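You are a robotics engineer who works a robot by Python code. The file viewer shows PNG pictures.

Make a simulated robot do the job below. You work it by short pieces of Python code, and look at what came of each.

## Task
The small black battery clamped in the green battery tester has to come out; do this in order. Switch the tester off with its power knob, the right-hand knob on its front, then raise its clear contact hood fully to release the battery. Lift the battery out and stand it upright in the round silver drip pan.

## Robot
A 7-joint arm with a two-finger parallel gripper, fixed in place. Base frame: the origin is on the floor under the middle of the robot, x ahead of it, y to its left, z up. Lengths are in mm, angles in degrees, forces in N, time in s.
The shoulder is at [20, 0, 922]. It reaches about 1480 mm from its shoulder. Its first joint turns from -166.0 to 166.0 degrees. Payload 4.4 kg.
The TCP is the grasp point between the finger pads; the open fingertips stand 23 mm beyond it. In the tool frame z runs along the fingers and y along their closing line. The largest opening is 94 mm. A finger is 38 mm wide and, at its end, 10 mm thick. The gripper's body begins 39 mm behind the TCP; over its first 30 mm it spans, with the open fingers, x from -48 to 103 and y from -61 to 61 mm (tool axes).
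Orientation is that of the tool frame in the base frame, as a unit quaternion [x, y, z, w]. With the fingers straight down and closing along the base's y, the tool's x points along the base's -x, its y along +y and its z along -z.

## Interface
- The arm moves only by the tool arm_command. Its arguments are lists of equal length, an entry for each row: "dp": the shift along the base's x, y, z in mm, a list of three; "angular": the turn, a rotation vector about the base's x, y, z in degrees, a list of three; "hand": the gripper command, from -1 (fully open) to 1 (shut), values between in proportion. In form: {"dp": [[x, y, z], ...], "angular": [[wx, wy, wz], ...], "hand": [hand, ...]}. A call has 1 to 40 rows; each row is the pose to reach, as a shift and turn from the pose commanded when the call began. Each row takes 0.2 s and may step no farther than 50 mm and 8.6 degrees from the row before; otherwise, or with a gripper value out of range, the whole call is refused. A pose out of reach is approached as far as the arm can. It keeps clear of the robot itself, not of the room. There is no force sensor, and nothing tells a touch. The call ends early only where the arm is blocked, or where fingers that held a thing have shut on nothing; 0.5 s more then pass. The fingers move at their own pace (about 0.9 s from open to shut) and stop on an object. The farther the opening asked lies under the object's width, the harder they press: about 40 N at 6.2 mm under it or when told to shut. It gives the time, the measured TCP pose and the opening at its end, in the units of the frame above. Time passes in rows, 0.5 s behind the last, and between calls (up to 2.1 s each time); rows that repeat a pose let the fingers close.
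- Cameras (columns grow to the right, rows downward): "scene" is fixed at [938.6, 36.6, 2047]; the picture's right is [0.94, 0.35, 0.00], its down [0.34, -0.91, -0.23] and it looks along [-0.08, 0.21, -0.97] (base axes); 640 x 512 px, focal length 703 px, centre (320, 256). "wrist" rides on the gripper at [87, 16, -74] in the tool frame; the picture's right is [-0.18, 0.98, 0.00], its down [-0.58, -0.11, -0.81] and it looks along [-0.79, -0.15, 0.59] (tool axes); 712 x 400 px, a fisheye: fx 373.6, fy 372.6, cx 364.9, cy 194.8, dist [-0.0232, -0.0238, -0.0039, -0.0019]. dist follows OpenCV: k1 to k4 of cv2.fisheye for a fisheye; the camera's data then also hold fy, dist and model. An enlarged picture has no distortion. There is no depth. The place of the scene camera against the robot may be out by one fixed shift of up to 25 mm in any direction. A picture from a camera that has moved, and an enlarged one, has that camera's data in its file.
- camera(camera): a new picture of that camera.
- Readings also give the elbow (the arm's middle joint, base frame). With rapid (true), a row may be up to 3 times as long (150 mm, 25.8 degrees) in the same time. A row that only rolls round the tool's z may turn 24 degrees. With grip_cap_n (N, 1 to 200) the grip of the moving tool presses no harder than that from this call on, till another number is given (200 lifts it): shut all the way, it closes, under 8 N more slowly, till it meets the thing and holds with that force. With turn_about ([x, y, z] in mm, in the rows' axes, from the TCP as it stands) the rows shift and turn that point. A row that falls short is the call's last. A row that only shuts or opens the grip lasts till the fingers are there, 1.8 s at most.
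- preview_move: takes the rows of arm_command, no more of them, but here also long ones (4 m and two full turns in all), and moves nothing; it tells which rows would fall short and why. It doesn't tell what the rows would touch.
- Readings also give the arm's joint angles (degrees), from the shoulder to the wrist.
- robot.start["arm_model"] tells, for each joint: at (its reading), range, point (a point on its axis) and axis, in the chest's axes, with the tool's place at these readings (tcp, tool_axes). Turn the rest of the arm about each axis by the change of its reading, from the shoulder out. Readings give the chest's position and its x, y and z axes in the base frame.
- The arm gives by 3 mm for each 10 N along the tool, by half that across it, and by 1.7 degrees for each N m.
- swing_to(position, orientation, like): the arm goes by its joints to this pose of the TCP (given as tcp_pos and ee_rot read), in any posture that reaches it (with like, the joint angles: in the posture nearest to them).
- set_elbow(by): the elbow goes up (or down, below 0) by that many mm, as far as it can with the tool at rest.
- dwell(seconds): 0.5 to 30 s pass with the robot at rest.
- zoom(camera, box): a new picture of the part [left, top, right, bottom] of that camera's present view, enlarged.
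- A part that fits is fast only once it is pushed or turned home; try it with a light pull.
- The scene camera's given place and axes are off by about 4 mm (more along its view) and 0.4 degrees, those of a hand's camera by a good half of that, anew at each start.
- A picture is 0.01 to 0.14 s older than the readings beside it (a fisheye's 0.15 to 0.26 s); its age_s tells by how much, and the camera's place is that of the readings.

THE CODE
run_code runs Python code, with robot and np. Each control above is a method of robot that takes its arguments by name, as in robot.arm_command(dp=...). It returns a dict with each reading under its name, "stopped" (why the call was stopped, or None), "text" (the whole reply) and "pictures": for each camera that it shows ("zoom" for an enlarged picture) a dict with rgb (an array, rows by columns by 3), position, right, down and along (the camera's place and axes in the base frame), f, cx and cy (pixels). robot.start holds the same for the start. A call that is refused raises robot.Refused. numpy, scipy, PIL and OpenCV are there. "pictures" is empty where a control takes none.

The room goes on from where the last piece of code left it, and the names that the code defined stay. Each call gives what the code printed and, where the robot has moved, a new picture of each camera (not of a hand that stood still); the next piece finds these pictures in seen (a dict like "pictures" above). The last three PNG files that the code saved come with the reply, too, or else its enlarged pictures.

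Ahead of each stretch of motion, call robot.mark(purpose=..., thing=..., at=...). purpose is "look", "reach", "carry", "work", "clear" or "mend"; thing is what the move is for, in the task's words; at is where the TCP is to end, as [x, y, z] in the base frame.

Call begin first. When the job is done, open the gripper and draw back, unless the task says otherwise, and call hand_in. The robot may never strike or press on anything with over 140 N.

Request:
begin()

```text
The code runs in /workdir/runs/start0.
time_s: 0.0
tcp_pos: [749.2, -192.9, 1410.9]
ee_rot: [0.0, 1.0, -0.001, 0.0]
grip_width: 94.0
joint angles: [14.9, 3.2, 7.3, 83.6, 0.0, 85.9, -14.9]
elbow: [143.2, -32.9, 1582.7]
chest position: [0.0, -1.1, 923.5]
chest axes: [[1.0, 0.0, 0.0], [0.0, 1.0, 0.0], [0.0, 0.0, 1.0]]
at 0 s; pictures: scene, wrist
```

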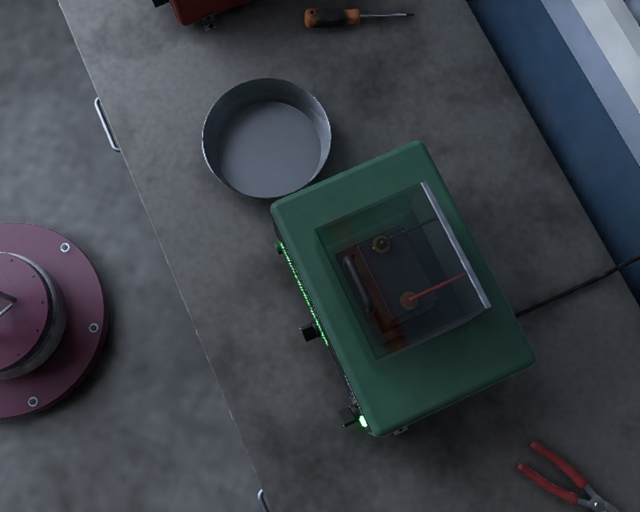

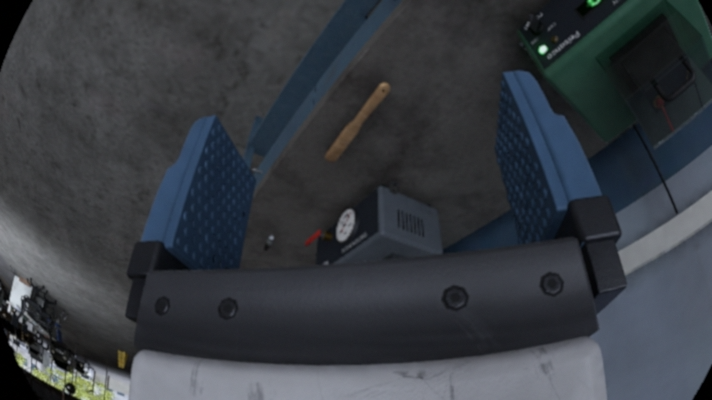

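```python
from PIL import Image
print({k:(v if k not in('pictures',) else None) for k,v in robot.start.items()})
for k,v in robot.start['pictures'].items():
    print(k,{a:b for a,b in v.items() if a!='rgb'})
z=robot.zoom(camera='scene',box=[260,130,560,450])
print(z['text'])
Image.fromarray(z['pictures']['zoom']['rgb']).save('a.png')
z2=robot.zoom(camera='wrist',box=[500,0,712,160])
Image.fromarray(z2['pictures']['zoom']['rgb']).save('b.png')
z3=robot.zoom(camera='scene',box=[280,300,420,450])
Image.fromarray(z3['pictures']['zoom']['rgb']).save('c.png')
for q in (z,z2,z3): print({a:(b if a!='rgb' else b.shape) for a,b in q['pictures']['zoom'].items()})
```

```text
{'stopped': None, 'text': 'time_s: 0.0\ntcp_pos: [749.2, -192.9, 1410.9]\nee_rot: [0.0, 1.0, -0.001, 0.0]\ngrip_width: 94.0\njoint angles: [14.9, 3.2, 7.3, 83.6, 0.0, 85.9, -14.9]\nelbow: [143.2, -32.9, 1582.7]\nchest position: [0.0, -1.1, 923.5]\nchest axes: [[1.0, 0.0, 0.0], [0.0, 1.0, 0.0], [0.0, 0.0, 1.0]]', 'time_s': 0.0, 'tcp_pos': [749.2, -192.9, 1410.9], 'ee_rot': [0.0, 1.0, -0.001, 0.0], 'grip_width': 94.0, 'joint angles': [14.9, 3.2, 7.3, 83.6, 0.0, 85.9, -14.9], 'elbow': [143.2, -32.9, 1582.7], 'chest position': [0.0, -1.1, 923.5], 'chest axes': [[1.0, 0.0, 0.0], [0.0, 1.0, 0.0], [0.0, 0.0, 1.0]], 'pictures': None, 'arm_model': {'at': [14.85, 3.17, 7.35, 83.57, 0.0, 85.92, -14.85], 'range': [[-164.0, 164.0], [-84.0, 118.0], [-26.0, 95.0], [2.0, 147.0], [-164.0, 164.0], [-115.0, 115.0], [-172.0, 172.0]], 'point': [[20.0, 0.0, -221.9], [20.0, 0.0, 0.0], [38.1, -4.8, 337.5], [144.2, -32.9, 660.9], [340.1, -84.9, 695.5], [749.2, -193.3, 665.3], [749.2, -193.4, 595.3]], 'axis': [[0.0, 0.0, -1.0], [0.2563, 0.9666, 0.0], [0.2563, 0.9666, 0.0], [0.2563, 0.9666, 0.0], [0.9641, -0.2556, -0.0712], [0.2563, 0.9666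, -0.0001], [0.0, -0.0001, -1.0]], 'slides': [False, False, False, False, False, False, False], 'tcp': [749.2, -193.4, 488.3], 'tool_axes': [[-1.0, -0.0001, 0.0], [-0.0001, 1.0, -0.0001], [0.0, -0.0001, -1.0]]}}
scene {'position': array([ 938.6,   36.6, 2047. ]), 'right': array([0.9365, 0.3508, 0.    ]), 'down': array([ 0.3414, -0.9115, -0.2294]), 'along': array([-0.0805,  0.2148, -0.9733]), 'f': 703.4, 'cx': 320.0, 'cy': 256.0, 'age_s': 0.073}
wrist {'position': array([ 663.8, -176. , 1483.9]), 'right': array([1.841e-01, 9.829e-01, 2.000e-04]), 'down': array([ 0.5816, -0.1092,  0.8061]), 'along': array([ 0.7923, -0.1483, -0.5917]), 'f': 373.6, 'cx': 364.9, 'cy': 194.8, 'fy': 372.6, 'dist': array([-0.0232, -0.0238, -0.0039, -0.0019]), 'model': 'fisheye', 'age_s': 0.17}
1.60 times; it has an f, cx and cy of its own
{'position': array([ 938.6,   36.6, 2047. ]), 'right': array([0.9365, 0.3508, 0.    ]), 'down': array([ 0.3414, -0.9115, -0.2294]), 'along': array([-0.0805,  0.2148, -0.9733]), 'f': 1125.4, 'cx': 176.0, 'cy': 201.6, 'age_s': 0.073, 'rgb': (512, 640, 3)}
{'position': array([ 663.8, -176. , 1483.9]), 'right': array([1.841e-01, 9.829e-01, 2.000e-04]), 'down': array([ 0.5816, -0.1092,  0.8061]), 'along': array([ 0.7923, -0.1483, -0.5917]), 'f': 348.0, 'cx': -34.3, 'cy': 746.1, 'age_s': 0.17, 'rgb': (712, 712, 3)}
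{'position': array([ 938.6,   36.6, 2047. ]), 'right': array([0.9365, 0.3508, 0.    ]), 'down': array([ 0.3414, -0.9115, -0.2294]), 'along': array([-0.0805,  0.2148, -0.9733]), 'f': 2400.8, 'cx': 217.6, 'cy': -150.2, 'age_s': 0.073, 'rgb': (512, 640, 3)}
at 0 s; pictures: a.png, b.png, c.png
```

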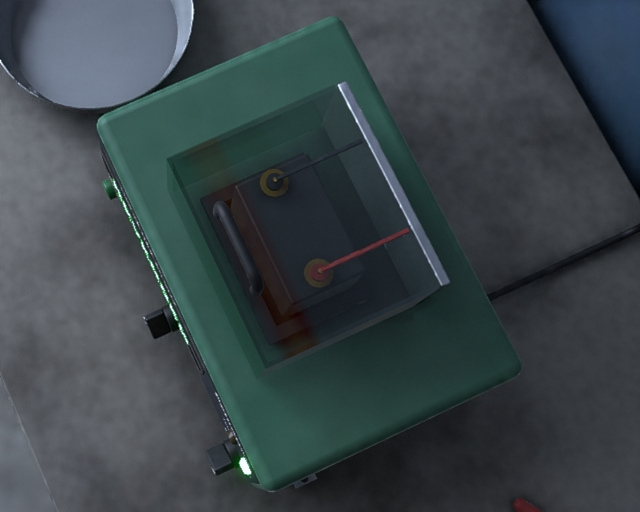

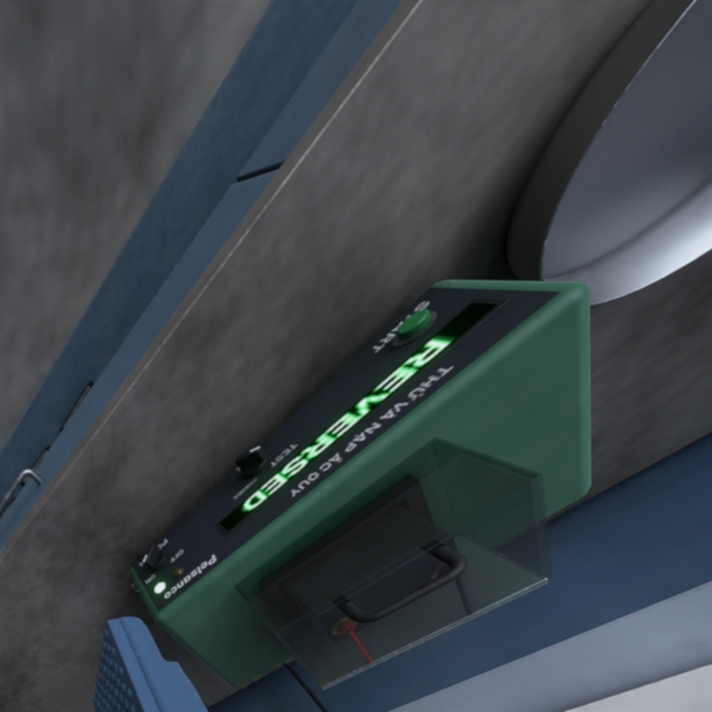

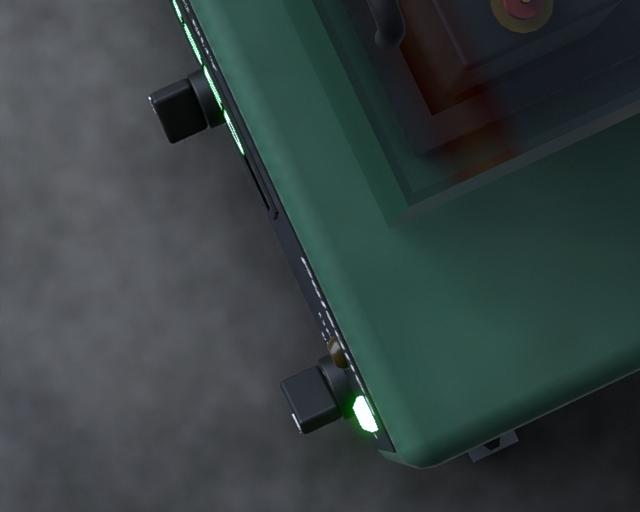

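```python
import cv2
from scipy.spatial.transform import Rotation as R
def ray(p,u,v):
    if p.get('model')=='fisheye':
        K=np.array([[p['f'],0,p['cx']],[0,p['fy'],p['cy']],[0,0,1.]])
        x=(u-p['cx'])/p['f'];y=(v-p['cy'])/p['fy'];td=np.hypot(x,y);k=p['dist']
        th=td
        for i in range(50):
            th-= (th*(1+k[0]*th**2+k[1]*th**4+k[2]*th**6+k[3]*th**8)-td)/(1+3*k[0]*th**2+5*k[1]*th**4+7*k[2]*th**6+9*k[3]*th**8)
        c=np.array([x/td*np.sin(th),y/td*np.sin(th),np.cos(th)])
    else:
        c=np.array([(u-p['cx'])/p['f'],(v-p['cy'])/p['f'],1.])
    d=c[0]*np.array(p['right'])+c[1]*np.array(p['down'])+c[2]*np.array(p['along'])
    return np.array(p['position'],float),d/np.linalg.norm(d)
def proj(p,X):
    d=np.array(X,float)-p['position'];c=np.array([d@p['right'],d@p['down'],d@p['along']])
    if p.get('model')=='fisheye':
        r=np.hypot(c[0],c[1]);th=np.arctan2(r,c[2]);k=p['dist']
        td=th*(1+k[0]*th**2+k[1]*th**4+k[2]*th**6+k[3]*th**8)
        return np.array([p['cx']+p['f']*td*c[0]/r,p['cy']+p['fy']*td*c[1]/r])
    return np.array([p['cx']+p['f']*c[0]/c[2],p['cy']+p['f']*c[1]/c[2]])
def tri(*rs):
    A=np.zeros((3,3));b=np.zeros(3)
    for o,d in rs:
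        M=np.eye(3)-np.outer(d,d);A+=M;b+=M@o
    X=np.linalg.solve(A,b)
    return X.round(1),[round(float(np.linalg.norm(np.cross(X-o,d))),1) for o,d in rs]
def onz(p,u,v,z):
    o,d=ray(p,u,v);return o+d*(z-o[2])/d[2]
def zm(cam,box,name):
    q=robot.zoom(camera=cam,box=box)['pictures']['zoom'];Image.fromarray(q['rgb']).save(name);return q
S0=robot.start['pictures']['scene'];W0=robot.start['pictures']['wrist']
SA=z['pictures']['zoom'];WA=z2['pictures']['zoom'];SK=z3['pictures']['zoom']
WK=zm('wrist',[510,5,580,75],'a.png')
WH=zm('wrist',[595,5,712,145],'b.png')
SH=zm('scene',[300,170,505,375],'c.png')
```

```text
at 0 s; pictures: a.png, b.png, c.png
```

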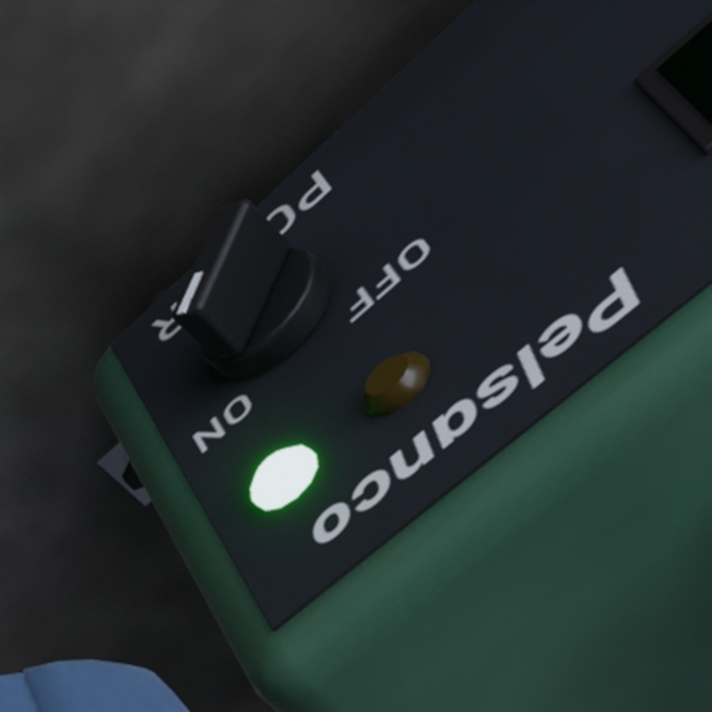

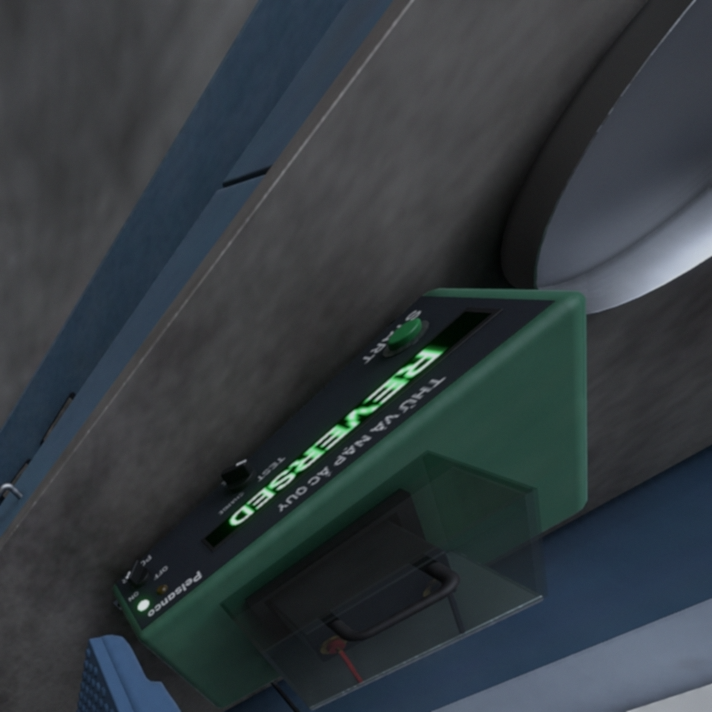

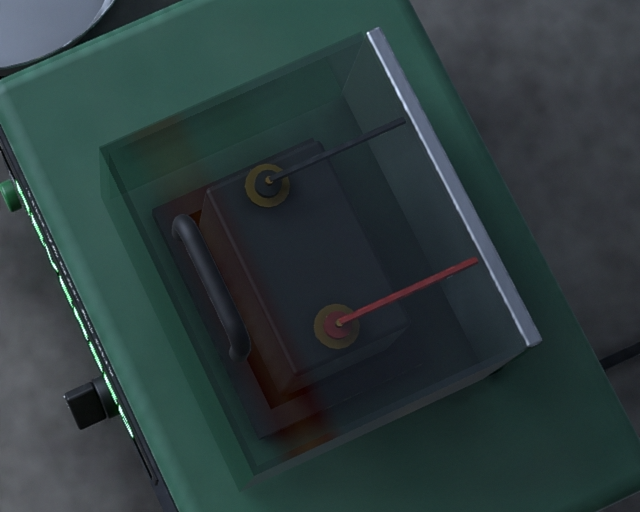

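```python
WH2=zm('wrist',[610,10,705,140],'a.png')
WH3=zm('wrist',[640,45,705,125],'b.png')
SK2=zm('scene',[325,385,385,440],'c.png')
for q in (WK,WH,WH2,WH3,SH,SK2): print({a:(b if a!='rgb' else b.shape) for a,b in q.items()})
print('green lamp',tri(ray(WK,284,478),ray(SK,365,413)))
print('amber lamp',tri(ray(WK,397,383),ray(SK,337,352)))
print('pointer top',tri(ray(WK,181,314),ray(SK,301,432)))
print('start btn',tri(ray(WH,406,333),ray(SH,5,197)))
print('red contact',tri(ray(WH,340,647),ray(SH,340,323)))
```

```text
{'position': array([ 663.8, -176. , 1483.9]), 'right': array([1.841e-01, 9.829e-01, 2.000e-04]), 'down': array([ 0.5816, -0.1092,  0.8061]), 'along': array([ 0.7923, -0.1483, -0.5917]), 'f': 2195.1, 'cx': -941.6, 'cy': 1477.3, 'age_s': 0.17, 'rgb': (712, 712, 3)}
{'position': array([ 663.8, -176. , 1483.9]), 'right': array([1.841e-01, 9.829e-01, 2.000e-04]), 'down': array([ 0.5816, -0.1092,  0.8061]), 'along': array([ 0.7923, -0.1483, -0.5917]), 'f': 358.4, 'cx': -56.6, 'cy': 768.4, 'age_s': 0.17, 'rgb': (712, 712, 3)}
{'position': array([ 663.8, -176. , 1483.9]), 'right': array([1.841e-01, 9.829e-01, 2.000e-04]), 'down': array([ 0.5816, -0.1092,  0.8061]), 'along': array([ 0.7923, -0.1483, -0.5917]), 'f': 362.1, 'cx': -64.7, 'cy': 776.4, 'age_s': 0.17, 'rgb': (712, 712, 3)}
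{'position': array([ 663.8, -176. , 1483.9]), 'right': array([1.841e-01, 9.829e-01, 2.000e-04]), 'down': array([ 0.5816, -0.1092,  0.8061]), 'along': array([ 0.7923, -0.1483, -0.5917]), 'f': 1021.6, 'cx': -976.4, 'cy': 852.9, 'age_s': 0.17, 'rgb': (712, 712, 3)}
{'position': array([ 938.6,   36.6, 2047. ]), 'right': array([0.9365, 0.3508, 0.    ]), 'down': array([ 0.3414, -0.9115, -0.2294]), 'along': array([-0.0805,  0.2148, -0.9733]), 'f': 1756.7, 'cx': 114.0, 'cy': 214.8, 'age_s': 0.073, 'rgb': (512, 640, 3)}
{'position': array([ 938.6,   36.6, 2047. ]), 'right': array([0.9365, 0.3508, 0.    ]), 'down': array([ 0.3414, -0.9115, -0.2294]), 'along': array([-0.0805,  0.2148, -0.9733]), 'f': 6547.6, 'cx': -5.8, 'cy': -1200.9, 'age_s': 0.073, 'rgb': (512, 640, 3)}
green lamp (array([997.4,  60.9, 977.6]), [1.1, 1.1])
amber lamp (array([977.3,  80.8, 978. ]), [0.8, 0.8])
pointer top (array([975.3,  44.2, 936.7]), [1.5, 1.5])
start btn (array([776.6, 268.6, 928.3]), [2.0, 2.0])
red contact (array([ 994.9,  227.2, 1126.3]), [0.9, 0.9])
at 0 s; pictures: a.png, b.png, c.png
```

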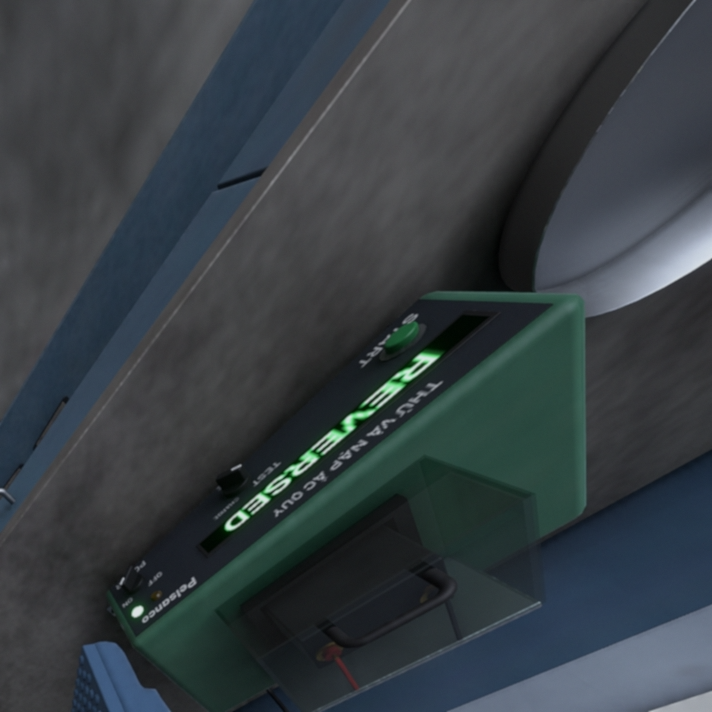

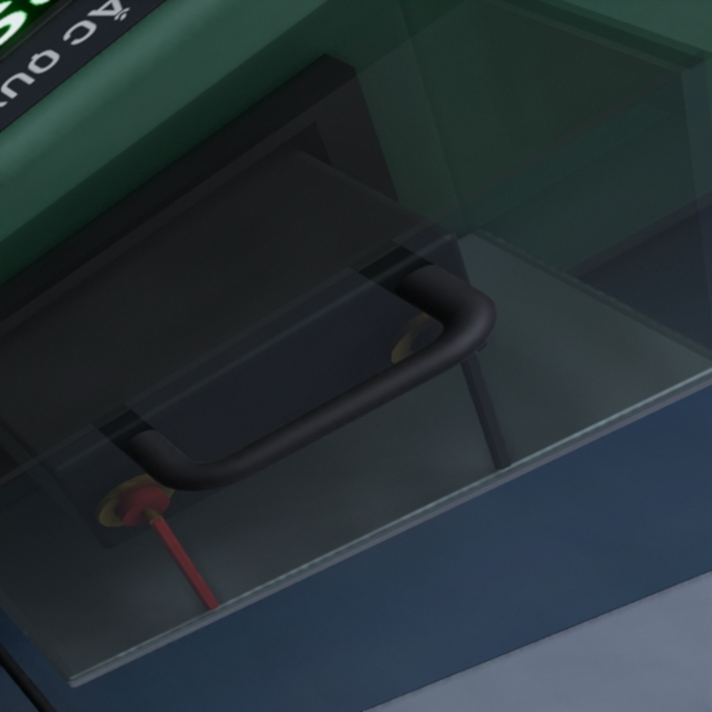

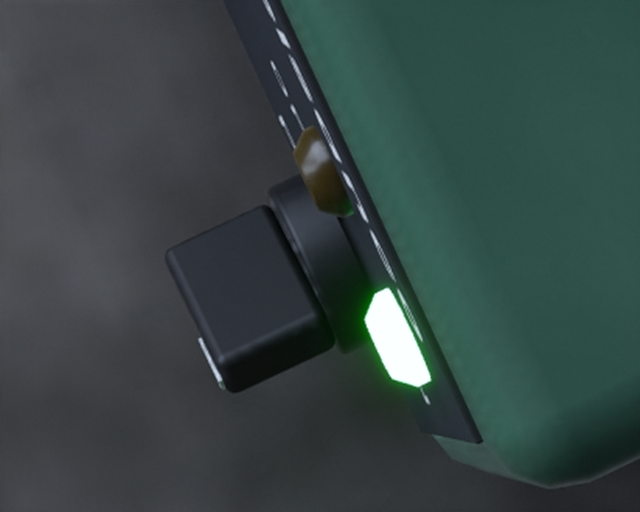

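```python
print('red contact top',tri(ray(WH3,152,515),ray(SH,340,323)))
print('red lead end',tri(ray(WH3,213,607),ray(SH,477,262)))
print('black lead end',tri(ray(WH3,502,466),ray(SH,405,120)))
print('hood rear right top',tri(ray(WH3,72,683),ray(SH,535,343)))
print('hood rear left top',tri(ray(WH2,541,605),ray(SH,373,32)))
print('handle right bend',tri(ray(WH3,195,478),ray(SH,238,343)))
print('handle left bend',tri(ray(WH3,475,322),ray(SH,181,224)))
print('tester front left top',tri(ray(WH2,578,300),ray(SA,100,122)))
print('tester rear left top',tri(ray(WH2,582,508),ray(SA,337,19)))
print('panel top right',tri(ray(WK,273,629),ray(SK2,481,442)))
print('panel bottom right',tri(ray(WK,110,350),ray(SK2,420,432)))
print('hood front left bottom',tri(ray(WH2,425,457),ray(SH,101,147)))
SH2=zm('scene',[310,205,420,305],'a.png')
SH3=zm('scene',[345,270,455,370],'b.png')
SH4=zm('scene',[400,170,510,320],'c.png')
```

```text
red contact top (array([ 995.3,  225.9, 1129.7]), [0.1, 0.1])
red lead end (array([1052.6,  282.4, 1131.6]), [0.2, 0.2])
black lead end (array([ 993.1,  342.9, 1130.9]), [1.2, 1.2])
hood rear right top (array([1094.8,  251.8, 1130.4]), [0.2, 0.2])
hood rear left top (array([ 960.9,  383.8, 1132.6]), [1.3, 1.3])
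handle right bend (array([ 948.1,  190.8, 1164.6]), [0.1, 0.1])
handle left bend (array([ 900.8,  238.1, 1164.1]), [1.4, 1.4])
tester front left top (array([ 760.8,  308.7, 1024.8]), [1.7, 1.7])
tester rear left top (array([ 936.7,  492.4, 1013.4]), [0.3, 0.3])
panel top right (array([1012.5,   50.1, 1014.7]), [1.6, 1.6])
panel bottom right (array([1011.9,   49.2,  883.4]), [1.2, 1.2])
hood front left bottom (array([ 842.8,  291.8, 1018.1]), [14.1, 14.1])
at 0 s; pictures: a.png, b.png, c.png
```

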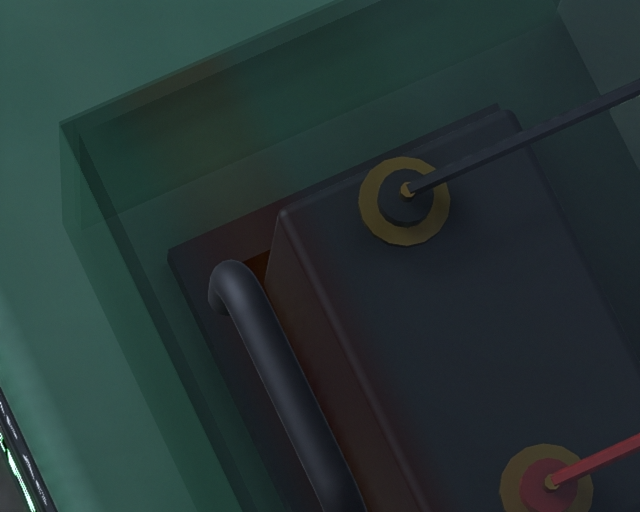

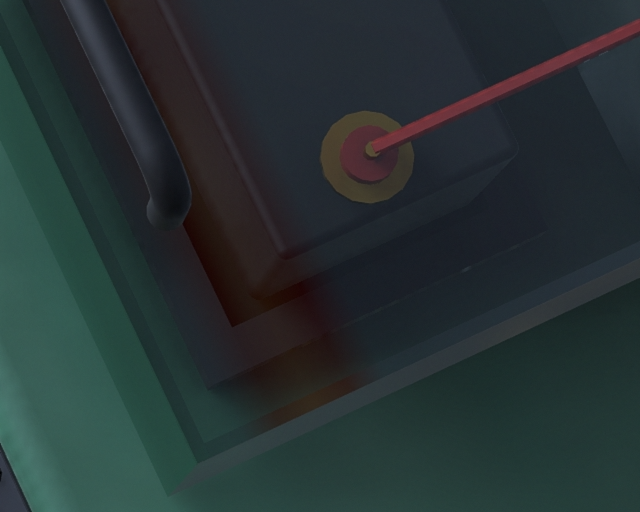

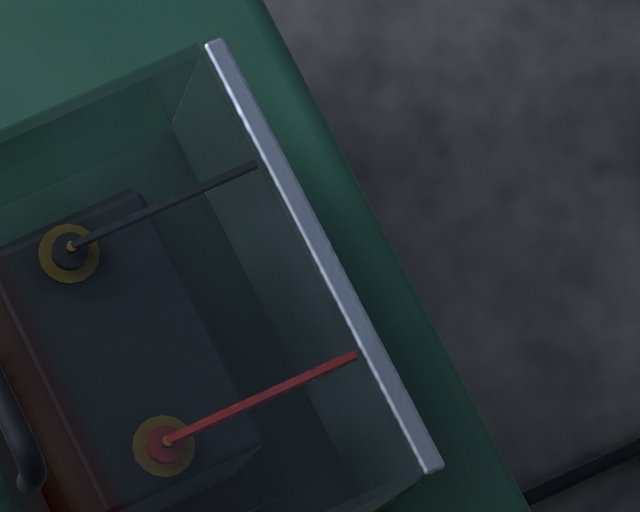

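```python
ang=np.radians(-44.8)
U=np.array([np.cos(ang),np.sin(ang),0]);N=np.array([-np.sin(ang),np.cos(ang),0]);Z=np.array([0,0,1.])
def onplane(p,u,v,P,n):
    o,d=ray(p,u,v);return o+d*((np.array(P)-o)@n)/(d@n)
def rect(p,O,a,b,ra,rb,s):
    A,B=np.meshgrid(np.arange(ra[0],ra[1],1/s),np.arange(rb[1],rb[0],-1/s))
    X=np.array(O)+A[...,None]*a+B[...,None]*b-p['position']
    c=np.stack([X@p['right'],X@p['down'],X@p['along']],-1)
    if p.get('model')=='fisheye':
        r=np.hypot(c[...,0],c[...,1]);th=np.arctan2(r,c[...,2]);k=p['dist']
        td=th*(1+k[0]*th**2+k[1]*th**4+k[2]*th**6+k[3]*th**8)
        mx=p['cx']+p['f']*td*c[...,0]/r;my=p['cy']+p['fy']*td*c[...,1]/r
    else:
        mx=p['cx']+p['f']*c[...,0]/c[...,2];my=p['cy']+p['f']*c[...,1]/c[...,2]
    return cv2.remap(p['rgb'],(mx-.5).astype('f4'),(my-.5).astype('f4'),cv2.INTER_CUBIC)
def gam(im,g=.6): return (255*(im/255.)**g).astype('u1')
PT=np.array([1012.5,50.1,1014.7])
im=rect(WK,PT,U,Z,(-100,30),(-140,10),5);im2=rect(WK,PT-31*N,U,Z,(-100,30),(-140,10),5)
Image.fromarray(gam(np.hstack([im,im2]))).save('a.png')
def L(X): return np.array([(X-PT)@U,(X-PT)@N,X[2]]).round(1)
for nm,a,b in [('ptr top',(181,314),(224,387)),('ptr low',(199,273),(200,339)),('blade low',(246,202),(168,254))]:
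    X,e=tri(ray(WK,*a),ray(SK2,*b));print(nm,X,e,L(X))
for zt in (860,870,880):
    print(zt,[onz(S0,*q,zt).round() for q in [(60,0),(270,510),(468,0),(640,305)]],[onz(WH2,*q,zt).round() for q in [(407,0),(3,540),(712,452)]])
print('wood',[onz(W0,*q,880).round() for q in [(386,86),(330,157)]])
print('gray',[onz(W0,*q,870).round() for q in [(395,187),(437,207),(320,235)]])
zm('wrist',[280,150,480,290],'b.png')
SP=zm('scene',[190,65,345,210],'c.png')
```

```text
ptr top [975.6  44.4 936.2] [1.6, 1.6] [-22.2 -30.  936.2]
ptr low [969.8  49.9 929. ] [1.0, 1.0] [-30.2 -30.2 929. ]
blade low [960.1  61.4 918.6] [1.3, 1.3] [-45.1 -28.9 918.6]
860 [array([204., 593., 860.]), array([ 912., -120.,  860.]), array([928., 864., 860.]), array([1382.,  410.,  860.])] [array([606., 191., 860.]), array([ 913., -116.,  860.]), array([980., 801., 860.])]
870 [array([210., 588., 870.]), array([ 912., -119.,  870.]), array([928., 857., 870.]), array([1378.,  406.,  870.])] [array([607., 186., 870.]), array([ 909., -117.,  870.]), array([975., 786., 870.])]
880 [array([216., 583., 880.]), array([ 912., -117.,  880.]), array([928., 850., 880.]), array([1374.,  403.,  880.])] [array([608., 180., 880.]), array([ 905., -118.,  880.]), array([970., 770., 880.])]
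wood [array([1118., -218.,  880.]), array([1305., -382.,  880.])]
gray [array([1466., -243.,  870.]), array([1585., -132.,  870.]), array([1679., -516.,  870.])]
at 0 s; pictures: a.png, b.png, c.png
```

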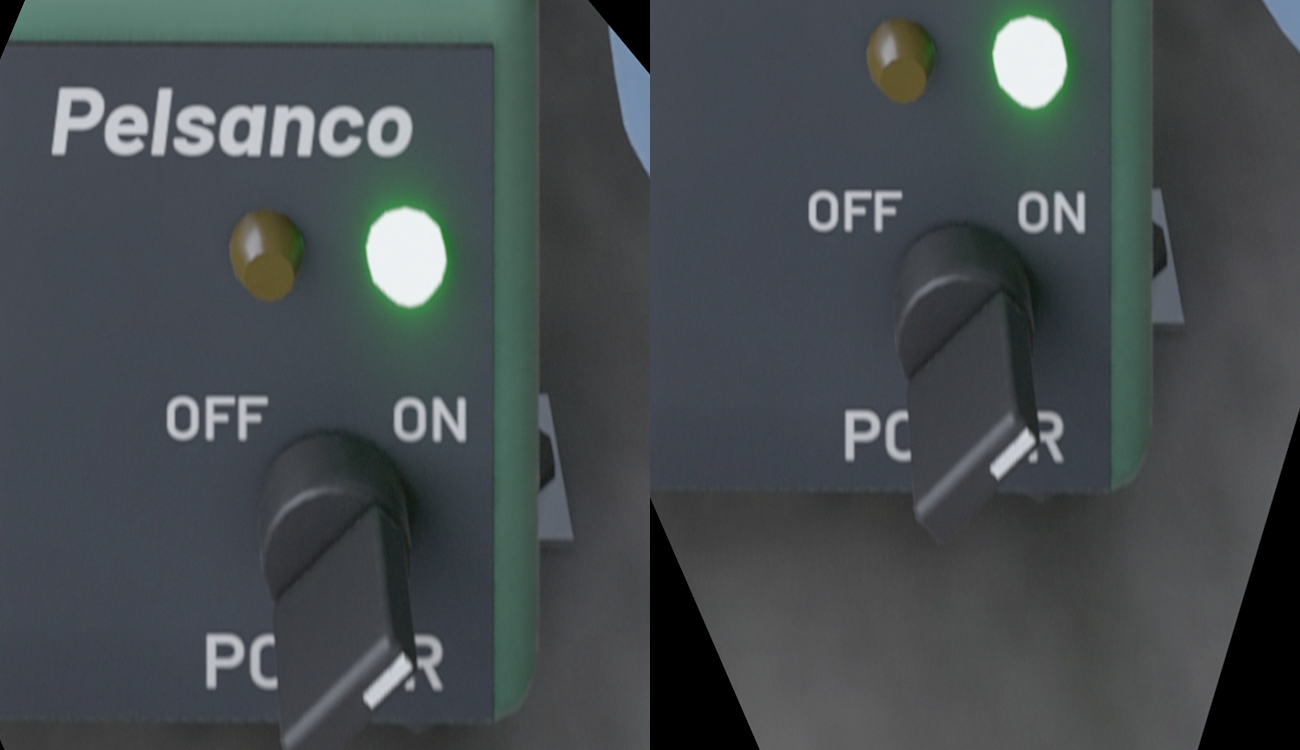

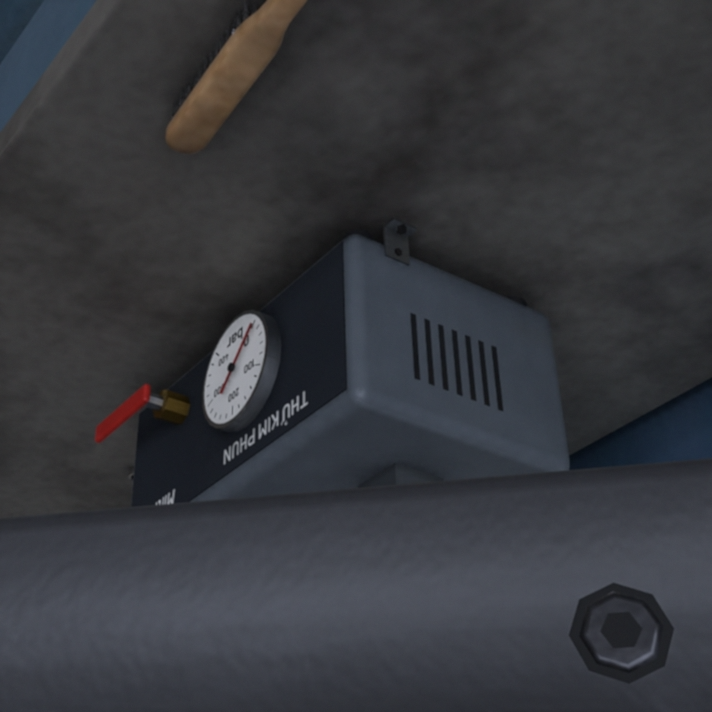

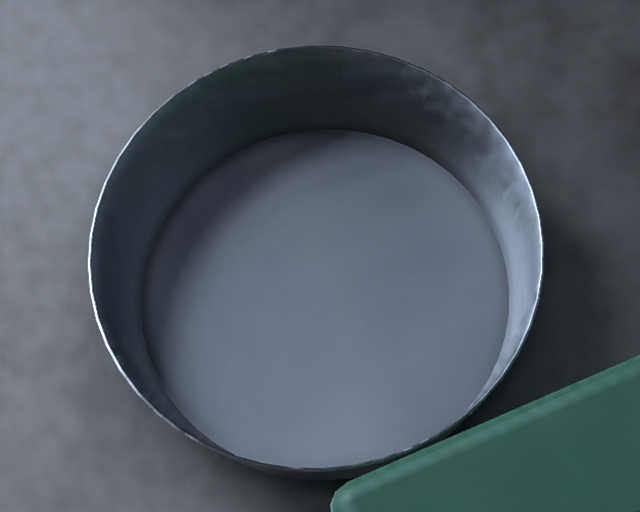

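```python
from scipy.optimize import least_squares
AM=robot.start['arm_model'];CH=np.array([0,0,922.5])
def fk(q,pts=False):
    Rm=np.eye(3);t=np.zeros(3);P=[]
    for i in range(7):
        a=np.array(AM['axis'][i]);a=a/np.linalg.norm(a);p=np.array(AM['point'][i])
        P.append(Rm@p+t+CH)
        r=R.from_rotvec(a*np.radians(q[i]-AM['at'][i])).as_matrix()
        t=t+Rm@(p-r@p);Rm=Rm@r
    X=Rm@np.array(AM['tcp'])+t+CH;M=Rm@np.array(AM['tool_axes']).T
    return (X,M,P) if pts else (X,M)
def ik(X,M,q0,w=.02):
    q0=np.array(q0,float)
    def f(q):
        x,m=fk(q);return np.r_[x-X,300*R.from_matrix(m@M.T).as_rotvec(),w*(q-q0)]
    s=least_squares(f,q0);return s.x
def frame(zv,xv):
    zv=zv/np.linalg.norm(zv);xv=xv-zv*(xv@zv);xv/=np.linalg.norm(xv);return np.c_[xv,np.cross(zv,xv),zv]
def Wd(u,n,z): return np.array([PT[0],PT[1],0])+u*U+n*N+z*Z
def knobM(a,t):
    a=np.radians(a);t=np.radians(t);P=np.sin(a)*U+np.cos(a)*Z
    return frame(np.cos(t)*N-np.sin(t)*P,P)
q0=np.array(robot.start['joint angles']);X0=np.array(robot.start['tcp_pos']);M0=R.from_quat(robot.start['ee_rot']).as_matrix()
for t in (10,20,30):
    M1=knobM(45,t);X1=Wd(-33,-35,928)
    rv=R.from_matrix(M1@M0.T).as_rotvec();print('t',t,'turn',np.degrees(rv).round(),np.degrees(np.linalg.norm(rv)))
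    for rv_ in (rv,rv*(1-2*np.pi/np.linalg.norm(rv))):
        q=q0
        for s in np.linspace(0,1,21):
            q=ik(X0+(X1-X0)*s,R.from_rotvec(rv_*s).as_matrix()@M0,q)
        print('  ',q.round())
        for a in (30,15,0,-15,-30,-45):
            q=ik(X1,knobM(a,t),q)
            if a in(0,-45):print('     ',a,q.round())
```

```text
t 10 turn [  76.   87. -131.] 174.90499263605994
   [  6.  26.  22.  96. 112.  66.  79.]
      0 [  5.  22.  26.  95. 118.  59.  33.]
      -45 [  4.  18.  33.  93. 128.  58. -17.]
   [   6.   29.   15.  100.  -68.  -66. -101.]
      0 [   5.   25.   19.   99.  -62.  -59. -148.]
      -45 [   4.   22.   25.   98.  -52.  -58. -198.]
t 20 turn [  63.   84. -134.] 169.92334975772533
   [ 7. 26. 21. 94. 99. 64. 87.]
      0 [  5.  20.  27.  94. 109.  50.  40.]
      -45 [  3.  13.  38.  91. 132.  46. -18.]
   [   7.  -10.  109.   14.   85.   63. -241.]
      0 [   5.  -17.  119.    5.   78.   47. -275.]
      -45 [   3.  -19.  133.  -12.   83.   33. -318.]
t 30 turn [  50.   80. -135.] 164.99977985484492
   [ 7. 27. 20. 91. 87. 64. 95.]
      0 [ 4. 19. 27. 92. 97. 41. 50.]
      -45 [  1.   6.  48.  84. 136.  33. -19.]
   [   7.   -3.   85.   39.   79.   67. -246.]
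      0 [   4.  -14.   96.   35.   73.   43. -278.]
      -45 [   1.  -26.  121.   14.   82.   23. -319.]
at 0 s; pictures: none, as the robot has not moved
```

```python
def toolray(p,u,v,X=X0,M=M0):
    o,d=ray(p,u,v);return M.T@(o-X),M.T@d
def tz(u,v,ax,val):
    o,d=toolray(W0,u,v);return (o+d*(val-o[ax])/d[ax]).round(1)
print('rail front edge',[tz(*q,2,-39) for q in [(148,271),(370,258),(578,238)]])
print('tips',[tz(*q,2,23) for q in [(214,116),(256,178),(503,72),(497,158),(528,72),(198,120)]])
xr=tz(370,258,2,-39)[0]
print('rail back',[tz(*q,0,xr) for q in [(135,345),(365,362),(597,332)]])
for xx in (30,40,48):print('body',xx,[tz(*q,0,xx) for q in [(135,352),(365,364),(600,342),(132,399),(606,399)]])
WB=zm('wrist',[508,20,548,60],'a.png')
SB=zm('scene',[370,410,420,450],'b.png')
WP=zm('wrist',[600,0,680,30],'c.png')
```

```text
rail front edge [array([ 16.9, -54.6, -39. ]), array([ 18.3,   5.3, -39. ]), array([ 15.7,  50.6, -39. ])]
tips [array([ 13.9, -51.4,  23. ]), array([-22.8, -50. ,  23. ]), array([14. , 48.6, 23. ]), array([-28.5,  49.5,  23. ]), array([13.4, 57.5, 23. ]), array([ 13.9, -58.6,  23. ])]
rail back [array([ 18.3, -52.2, -60.2]), array([ 18.3,   4.2, -60.5]), array([ 18.3,  48.4, -60.9])]
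body 30 [array([ 30. , -39.9, -64. ]), array([ 30. ,   6.4, -63. ]), array([ 30. ,  43.1, -64.8]), array([ 30. , -39.1, -74.1]), array([ 30. ,  42.9, -74.5])]
body 40 [array([ 40. , -29.6, -65.6]), array([ 40. ,   8.3, -64.8]), array([ 40. ,  38.4, -66.3]), array([ 40. , -29. , -73.9]), array([ 40. ,  38.2, -74.2])]
body 48 [array([ 48. , -21.5, -66.9]), array([ 48. ,   9.8, -66.2]), array([ 48. ,  34.6, -67.5]), array([ 48. , -20.9, -73.8]), array([ 48. ,  34.4, -74. ])]
at 0 s; pictures: a.png, b.png, c.png
```

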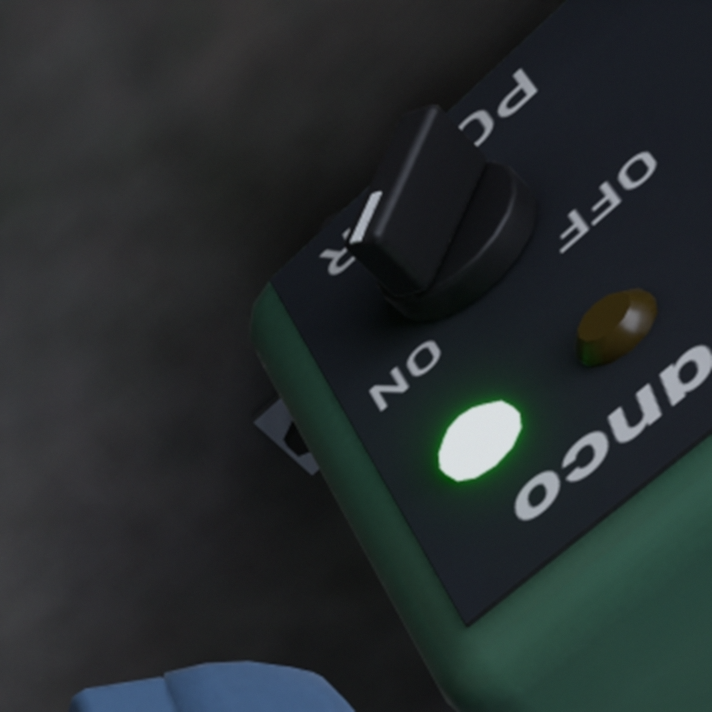

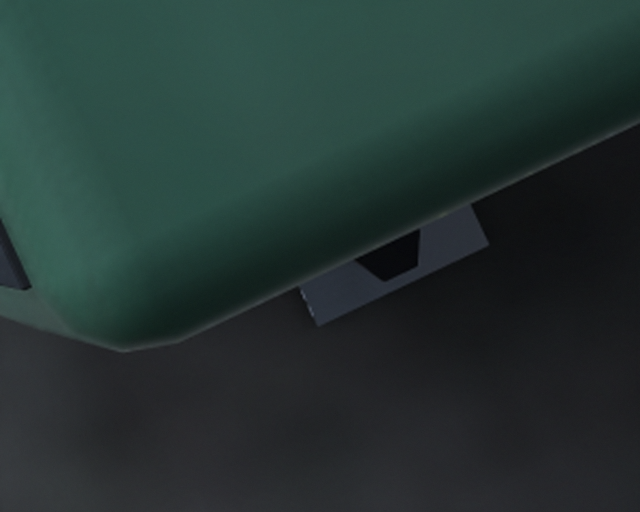

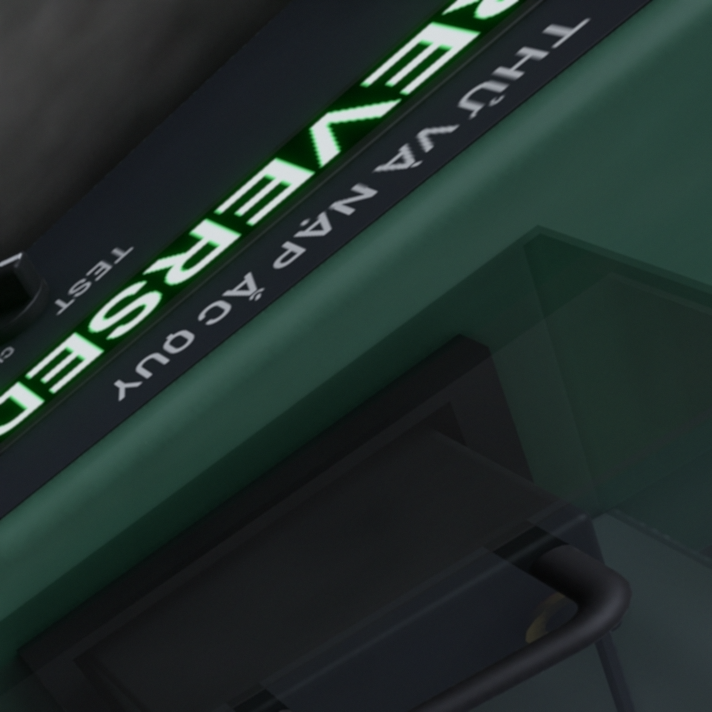

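```python
print(tri(ray(WB,253,420),ray(SB,319,325)),tri(ray(WB,312,474),ray(SB,488,244)))
print('hood FL bottom',tri(ray(WP,539,226),ray(SH2,63,222)))
print('hood FL top',tri(ray(WP,606,508),ray(SH2,60,123)))
print('cradle FL top',tri(ray(WP,489,347),ray(SH2,167,249)))
print('batt FL top',tri(ray(WP,590,520),ray(SH2,281,211)))
class St: pass
C=St();C.X=X0.copy();C.M=M0.copy();C.h=-1.;C.r=robot.start
def hand(w): return float(np.clip(1-2*w/94.,-1,1))
def rows(path):
    dp=[(p[0]-C.X).tolist() for p in path]
    an=[np.degrees(R.from_matrix(p[1]@C.M.T).as_rotvec()).tolist() for p in path]
    return dict(dp=dp,angular=an,hand=[float(p[2]) for p in path])
def steps(path):
    P=[(C.X,C.M)]+[p[:2] for p in path]
    return max(np.linalg.norm(a[0]-b[0]) for a,b in zip(P,P[1:])),max(np.degrees(R.from_matrix(a[1]@b[1].T).magnitude()) for a,b in zip(P,P[1:]))
def go(path,**k):
    r=robot.arm_command(**rows(path),**k)
    C.X,C.M,C.h=np.array(path[-1][0]),np.array(path[-1][1]),path[-1][2];C.r=r
    Mm=R.from_quat(r['ee_rot']).as_matrix()
    print(r['text']);print('stopped',r['stopped'],'err',(np.array(r['tcp_pos'])-C.X).round(1),np.degrees(R.from_matrix(Mm@C.M.T).as_rotvec()).round(1),'L',L(np.array(r['tcp_pos'])))
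    return r
def ease(s): return .35*s+.65*s*s*(3-2*s)
def bez(P,s):
    P=[np.array(p,float) for p in P]
    while len(P)>1:P=[a+(b-a)*s for a,b in zip(P,P[1:])]
    return P[0]
def slerp(A,B,s): return R.from_rotvec(R.from_matrix(B@A.T).as_rotvec()*s).as_matrix()@A
def sim(path,every=3):
    q=np.array(C.r['joint angles'])
    for i,p in enumerate(path):
        q=ik(p[0],p[1],q)
        if i%every==0 or i==len(path)-1:
            x,m,P=fk(q,True);print(i,q.round(),'tcp',L(x).round(),'wrist',L(P[5]).round(),'elb',L(P[3]).round())
KM=knobM(45,25);Pd=(U+Z)/2**.5
KX=Wd(-33,-38.5,925.5)+Pd*10
Xpre=KX-KM[:,2]*60
n=27;path=[]
for i in range(1,n+1):
    s=ease(i/n);path.append((bez([C.X,Xpre-KM[:,2]*120+Z*80,Xpre],s),slerp(C.M,KM,s),-1+(hand(44)+1)*min(1,s*1.3)))
print(steps(path));sim(path);print(robot.preview_move(**rows(path))['text'])
```

```text
(array([1060.1,   60.6,  858.6]), [1.7, 1.7]) (array([1077.1,   77.6,  859. ]), [1.5, 1.5])
hood FL bottom (array([ 844.6,  268.2, 1030.4]), [1.7, 1.7])
hood FL top (array([ 863.7,  250.1, 1149.4]), [24.6, 24.6])
cradle FL top (array([ 876.1,  268.8, 1041.7]), [1.4, 1.4])
batt FL top (array([ 905.5,  273. , 1111.9]), [1.4, 1.4])
(np.float64(28.368380577003993), np.float64(8.214810448258143))
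0 [ 15.   4.   8.  84.   0.  87. -13.] tcp [ -14. -353. 1400.] wrist [ -10. -352. 1577.] elb [-551. -666. 1582.]
3 [14.  7.  9. 83.  4. 89. -2.] tcp [  -8. -330. 1350.] wrist [  19. -328. 1525.] elb [-518. -646. 1572.]
6 [14. 11. 10. 83. 11. 92. 12.] tcp [-1.000e+00 -2.980e+02  1.283e+03] wrist [  58. -300. 1450.] elb [-472. -617. 1553.]
9 [14. 15. 12. 83. 21. 94. 29.] tcp [   4. -260. 1208.] wrist [  96. -280. 1358.] elb [-422. -588. 1527.]
12 [14. 20. 13. 84. 35. 93. 46.] tcp [   8. -220. 1135.] wrist [ 122. -269. 1261.] elb [-377. -563. 1498.]
15 [14. 23. 15. 86. 49. 89. 61.] tcp [   8. -182. 1071.] wrist [ 127. -267. 1170.] elb [-345. -545. 1472.]
18 [14. 24. 17. 88. 63. 82. 74.] tcp [   5. -148. 1020.] wrist [ 112. -266. 1096.] elb [-328. -530. 1454.]
21 [13. 25. 18. 91. 76. 75. 83.] tcp [  -0. -120.  983.] wrist [  85. -263. 1044.] elb [-324. -519. 1444.]
24 [11. 25. 19. 93. 86. 69. 89.] tcp [  -6. -101.  959.] wrist [  58. -257. 1014.] elb [-326. -509. 1439.]
26 [11. 25. 20. 94. 90. 67. 92.] tcp [ -8. -93. 950.] wrist [  45. -253. 1004.] elb [-328. -505. 1438.]
every row is in reach
at 0 s; pictures: scene, wrist
```

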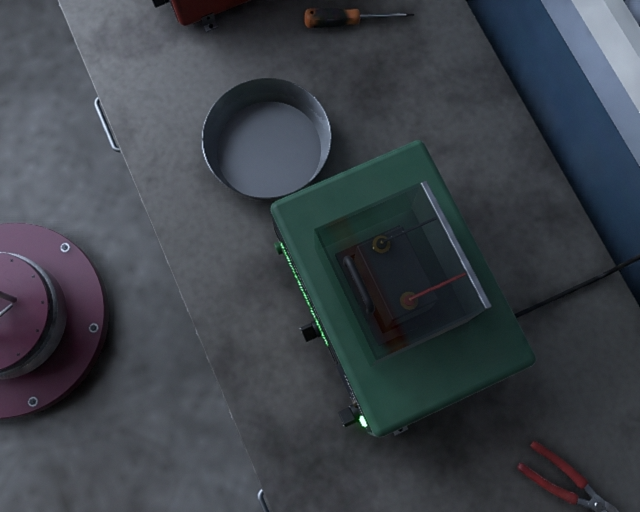

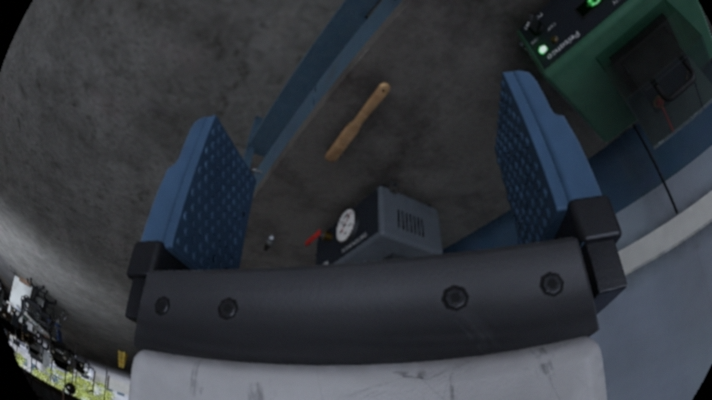

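```python
KM=knobM(45,20)
KX=Wd(-33,-38,925.5)+Pd*8
Xpre=KX-KM[:,2]*62
n=28;path=[]
for i in range(1,n+1):
    s=ease(i/n);path.append((bez([C.X,Xpre-KM[:,2]*120+Z*80,Xpre],s),slerp(C.M,KM,s),-1+(hand(44)+1)*min(1,s*1.3)))
print(steps(path))
robot.mark(purpose='reach',thing='power knob',at=KX.tolist())
r=go(path)
W1=robot.camera(camera='wrist')['pictures']['wrist']
c=proj(W1,Wd(-33,-15,925.5));print(c)
W1K=zm('wrist',[int(c[0]-80),max(0,int(c[1]-80)),int(c[0]+80),max(0,int(c[1]-80))+160],'a.png')
S1=zm('scene',[260,380,400,512],'b.png')
```

```text
(np.float64(27.607225251807446), np.float64(8.03095277758928))
time_s: 6.1
tcp_pos: [935.5, -8.2, 945.7]
ee_rot: [0.784, 0.087, 0.369, -0.492]
grip_width: 44.0
joint angles: [10.7, 23.3, 21.6, 95.4, 96.1, 66.5, 87.8]
elbow: [420.2, -72.9, 1437.9]
joints allow a turn about the tool's z of: [80.0, -270.0]
chest position: [0.0, -1.1, 923.5]
chest axes: [[1.0, 0.0, 0.0], [0.0, 1.0, 0.0], [0.0, 0.0, 1.0]]
stopped None err [-0.4  1.3 -0.5] [-0.1  0.1 -0.2] L [-13.6 -95.6 945.7]
[362.96292106  37.61724891]
at 6 s; pictures: scene, wrist, a.png, b.png
```

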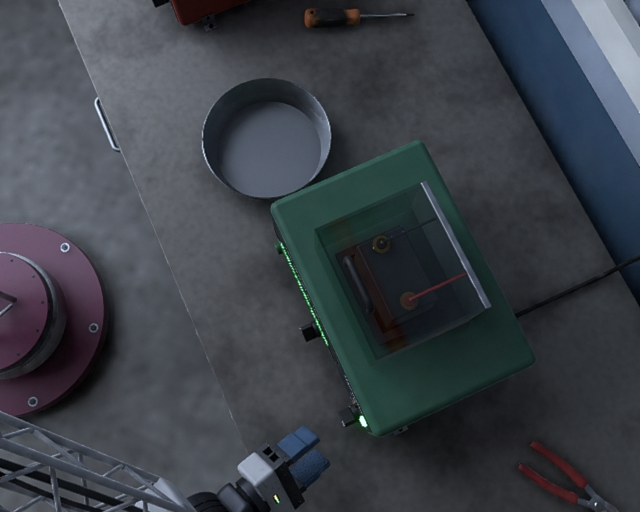

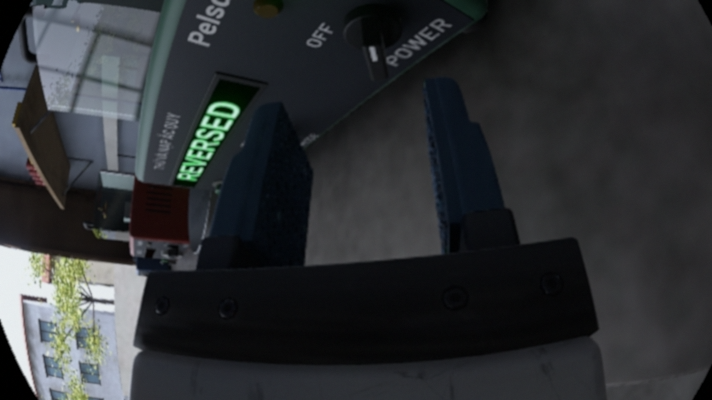

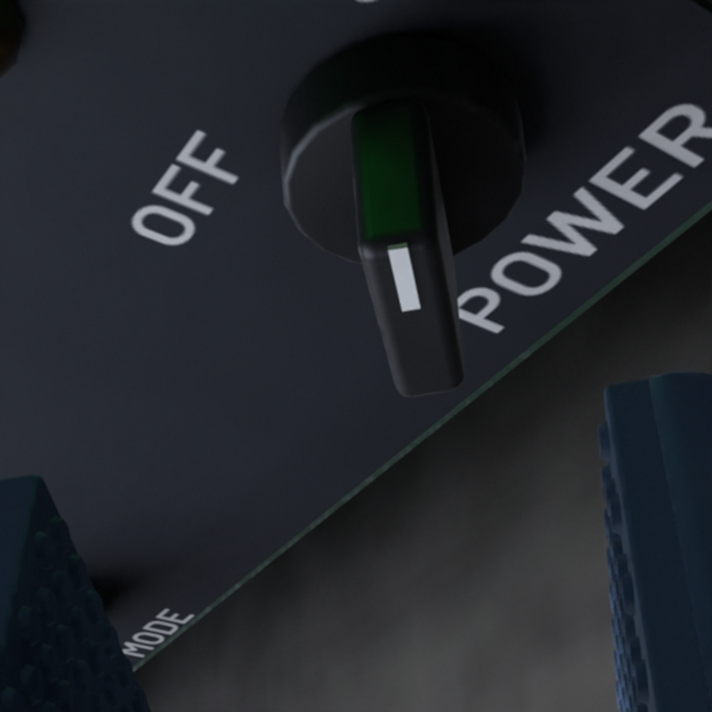

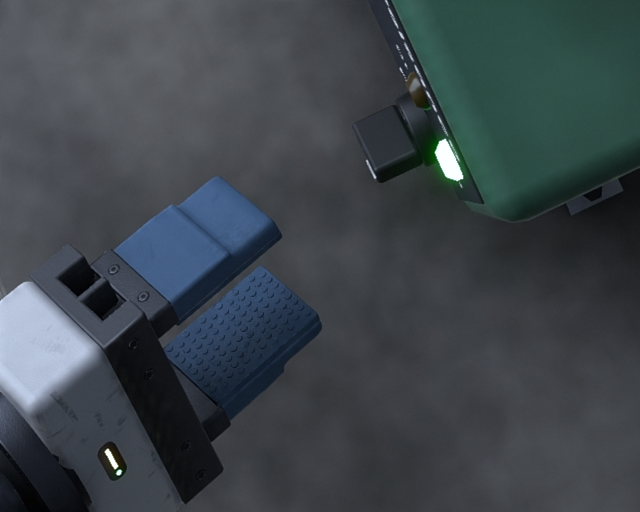

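```python
X1=np.array(r['tcp_pos']);M1=R.from_quat(r['ee_rot']).as_matrix()
for nm,a,b,c in [('ptr top',(354,241),(398,247),(224,387)),('ptr low',(376,192),(410,310),(200,339))]:
    X,e=tri(ray(WB,*a),ray(W1K,*b));print(nm,'ww',X,e,L(X))
    X,e=tri(ray(SK2,*c),ray(W1K,*b));print(nm,'sw',X,e,L(X))
X,e=tri(ray(WB,640,168),ray(W1K,163,226));print('O',X,e,L(X))
for nm,t,px in [('up finger +x outer',(18,-32,23),(273,222)),('up finger -x outer',(-18,-32,23),(217,177)),('up +x inner',(18,-23,23),(282,237)),('low +x inner',(18,23,23),(317,313)),('low -x inner',(-18,23,23),(261,266)),('low +x outer',(18,32,23),(322,327))]:
    P=X1+M1@np.array(t);o,d=ray(S1,*px);v=P-o;print(nm,proj(S1,P).round(),px,(v-d*(v@d)).round(1))
# fingers in the wrist zoom
for t in [(19,-22,23),(19,22,23),(19,32,23),(19,-32,23),(15,22,23)]: print(t,proj(W1K,X1+M1@np.array(t)).round())
im=rect(W1K,PT,U,Z,(-100,30),(-140,-40),5);im2=rect(W1K,PT-30*N,U,Z,(-100,30),(-140,-40),5)
Image.fromarray(gam(np.hstack([im,im2]))).save('a.png')
W1F=zm('wrist',[220,50,510,280],'b.png')
im=gam(W1F['rgb']).copy()
for sx in(-19,19):
  for sy in(-32,-22,22,32):
    c=proj(W1F,X1+M1@np.array([sx,sy,23]));cv2.circle(im,(int(c[0]),int(c[1])),3,(255,0,0),-1)
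Image.fromarray(im).save('b.png')
```

```text
ptr top ww [976.7  47.5 928.7] [1.7, 1.7] [-23.6 -27.1 928.7]
ptr top sw [976.   43.2 930. ] [0.7, 0.7] [-21.  -30.6 930. ]
ptr low ww [971.2  52.5 921.7] [1.7, 1.7] [-31.  -27.4 921.7]
ptr low sw [970.2  49.1 922.4] [0.4, 0.4] [-29.3 -30.5 922.4]
O [968.7  97.7 935.2] [1.5, 1.5] [-64.6   2.9 935.2]
up finger +x outer [281. 201.] (273, 222) [ 0.2  8.3 -0.2]
up finger -x outer [227. 157.] (217, 177) [ 1.   8.7 -0.1]
up +x inner [288. 217.] (282, 237) [-0.5  7.9 -0.2]
low +x inner [322. 293.] (317, 313) [-0.7  7.8 -0.4]
low -x inner [268. 247.] (261, 266) [ 0.3  7.9 -0.3]
low +x outer [329. 307.] (322, 327) [-0.1  7.9 -0.4]
(19, -22, 23) [ 57. 454.]
(19, 22, 23) [587. 369.]
(19, 32, 23) [716. 348.]
(19, -32, 23) [-55. 472.]
(15, 22, 23) [590. 411.]
at 6 s; pictures: a.png, b.png
```

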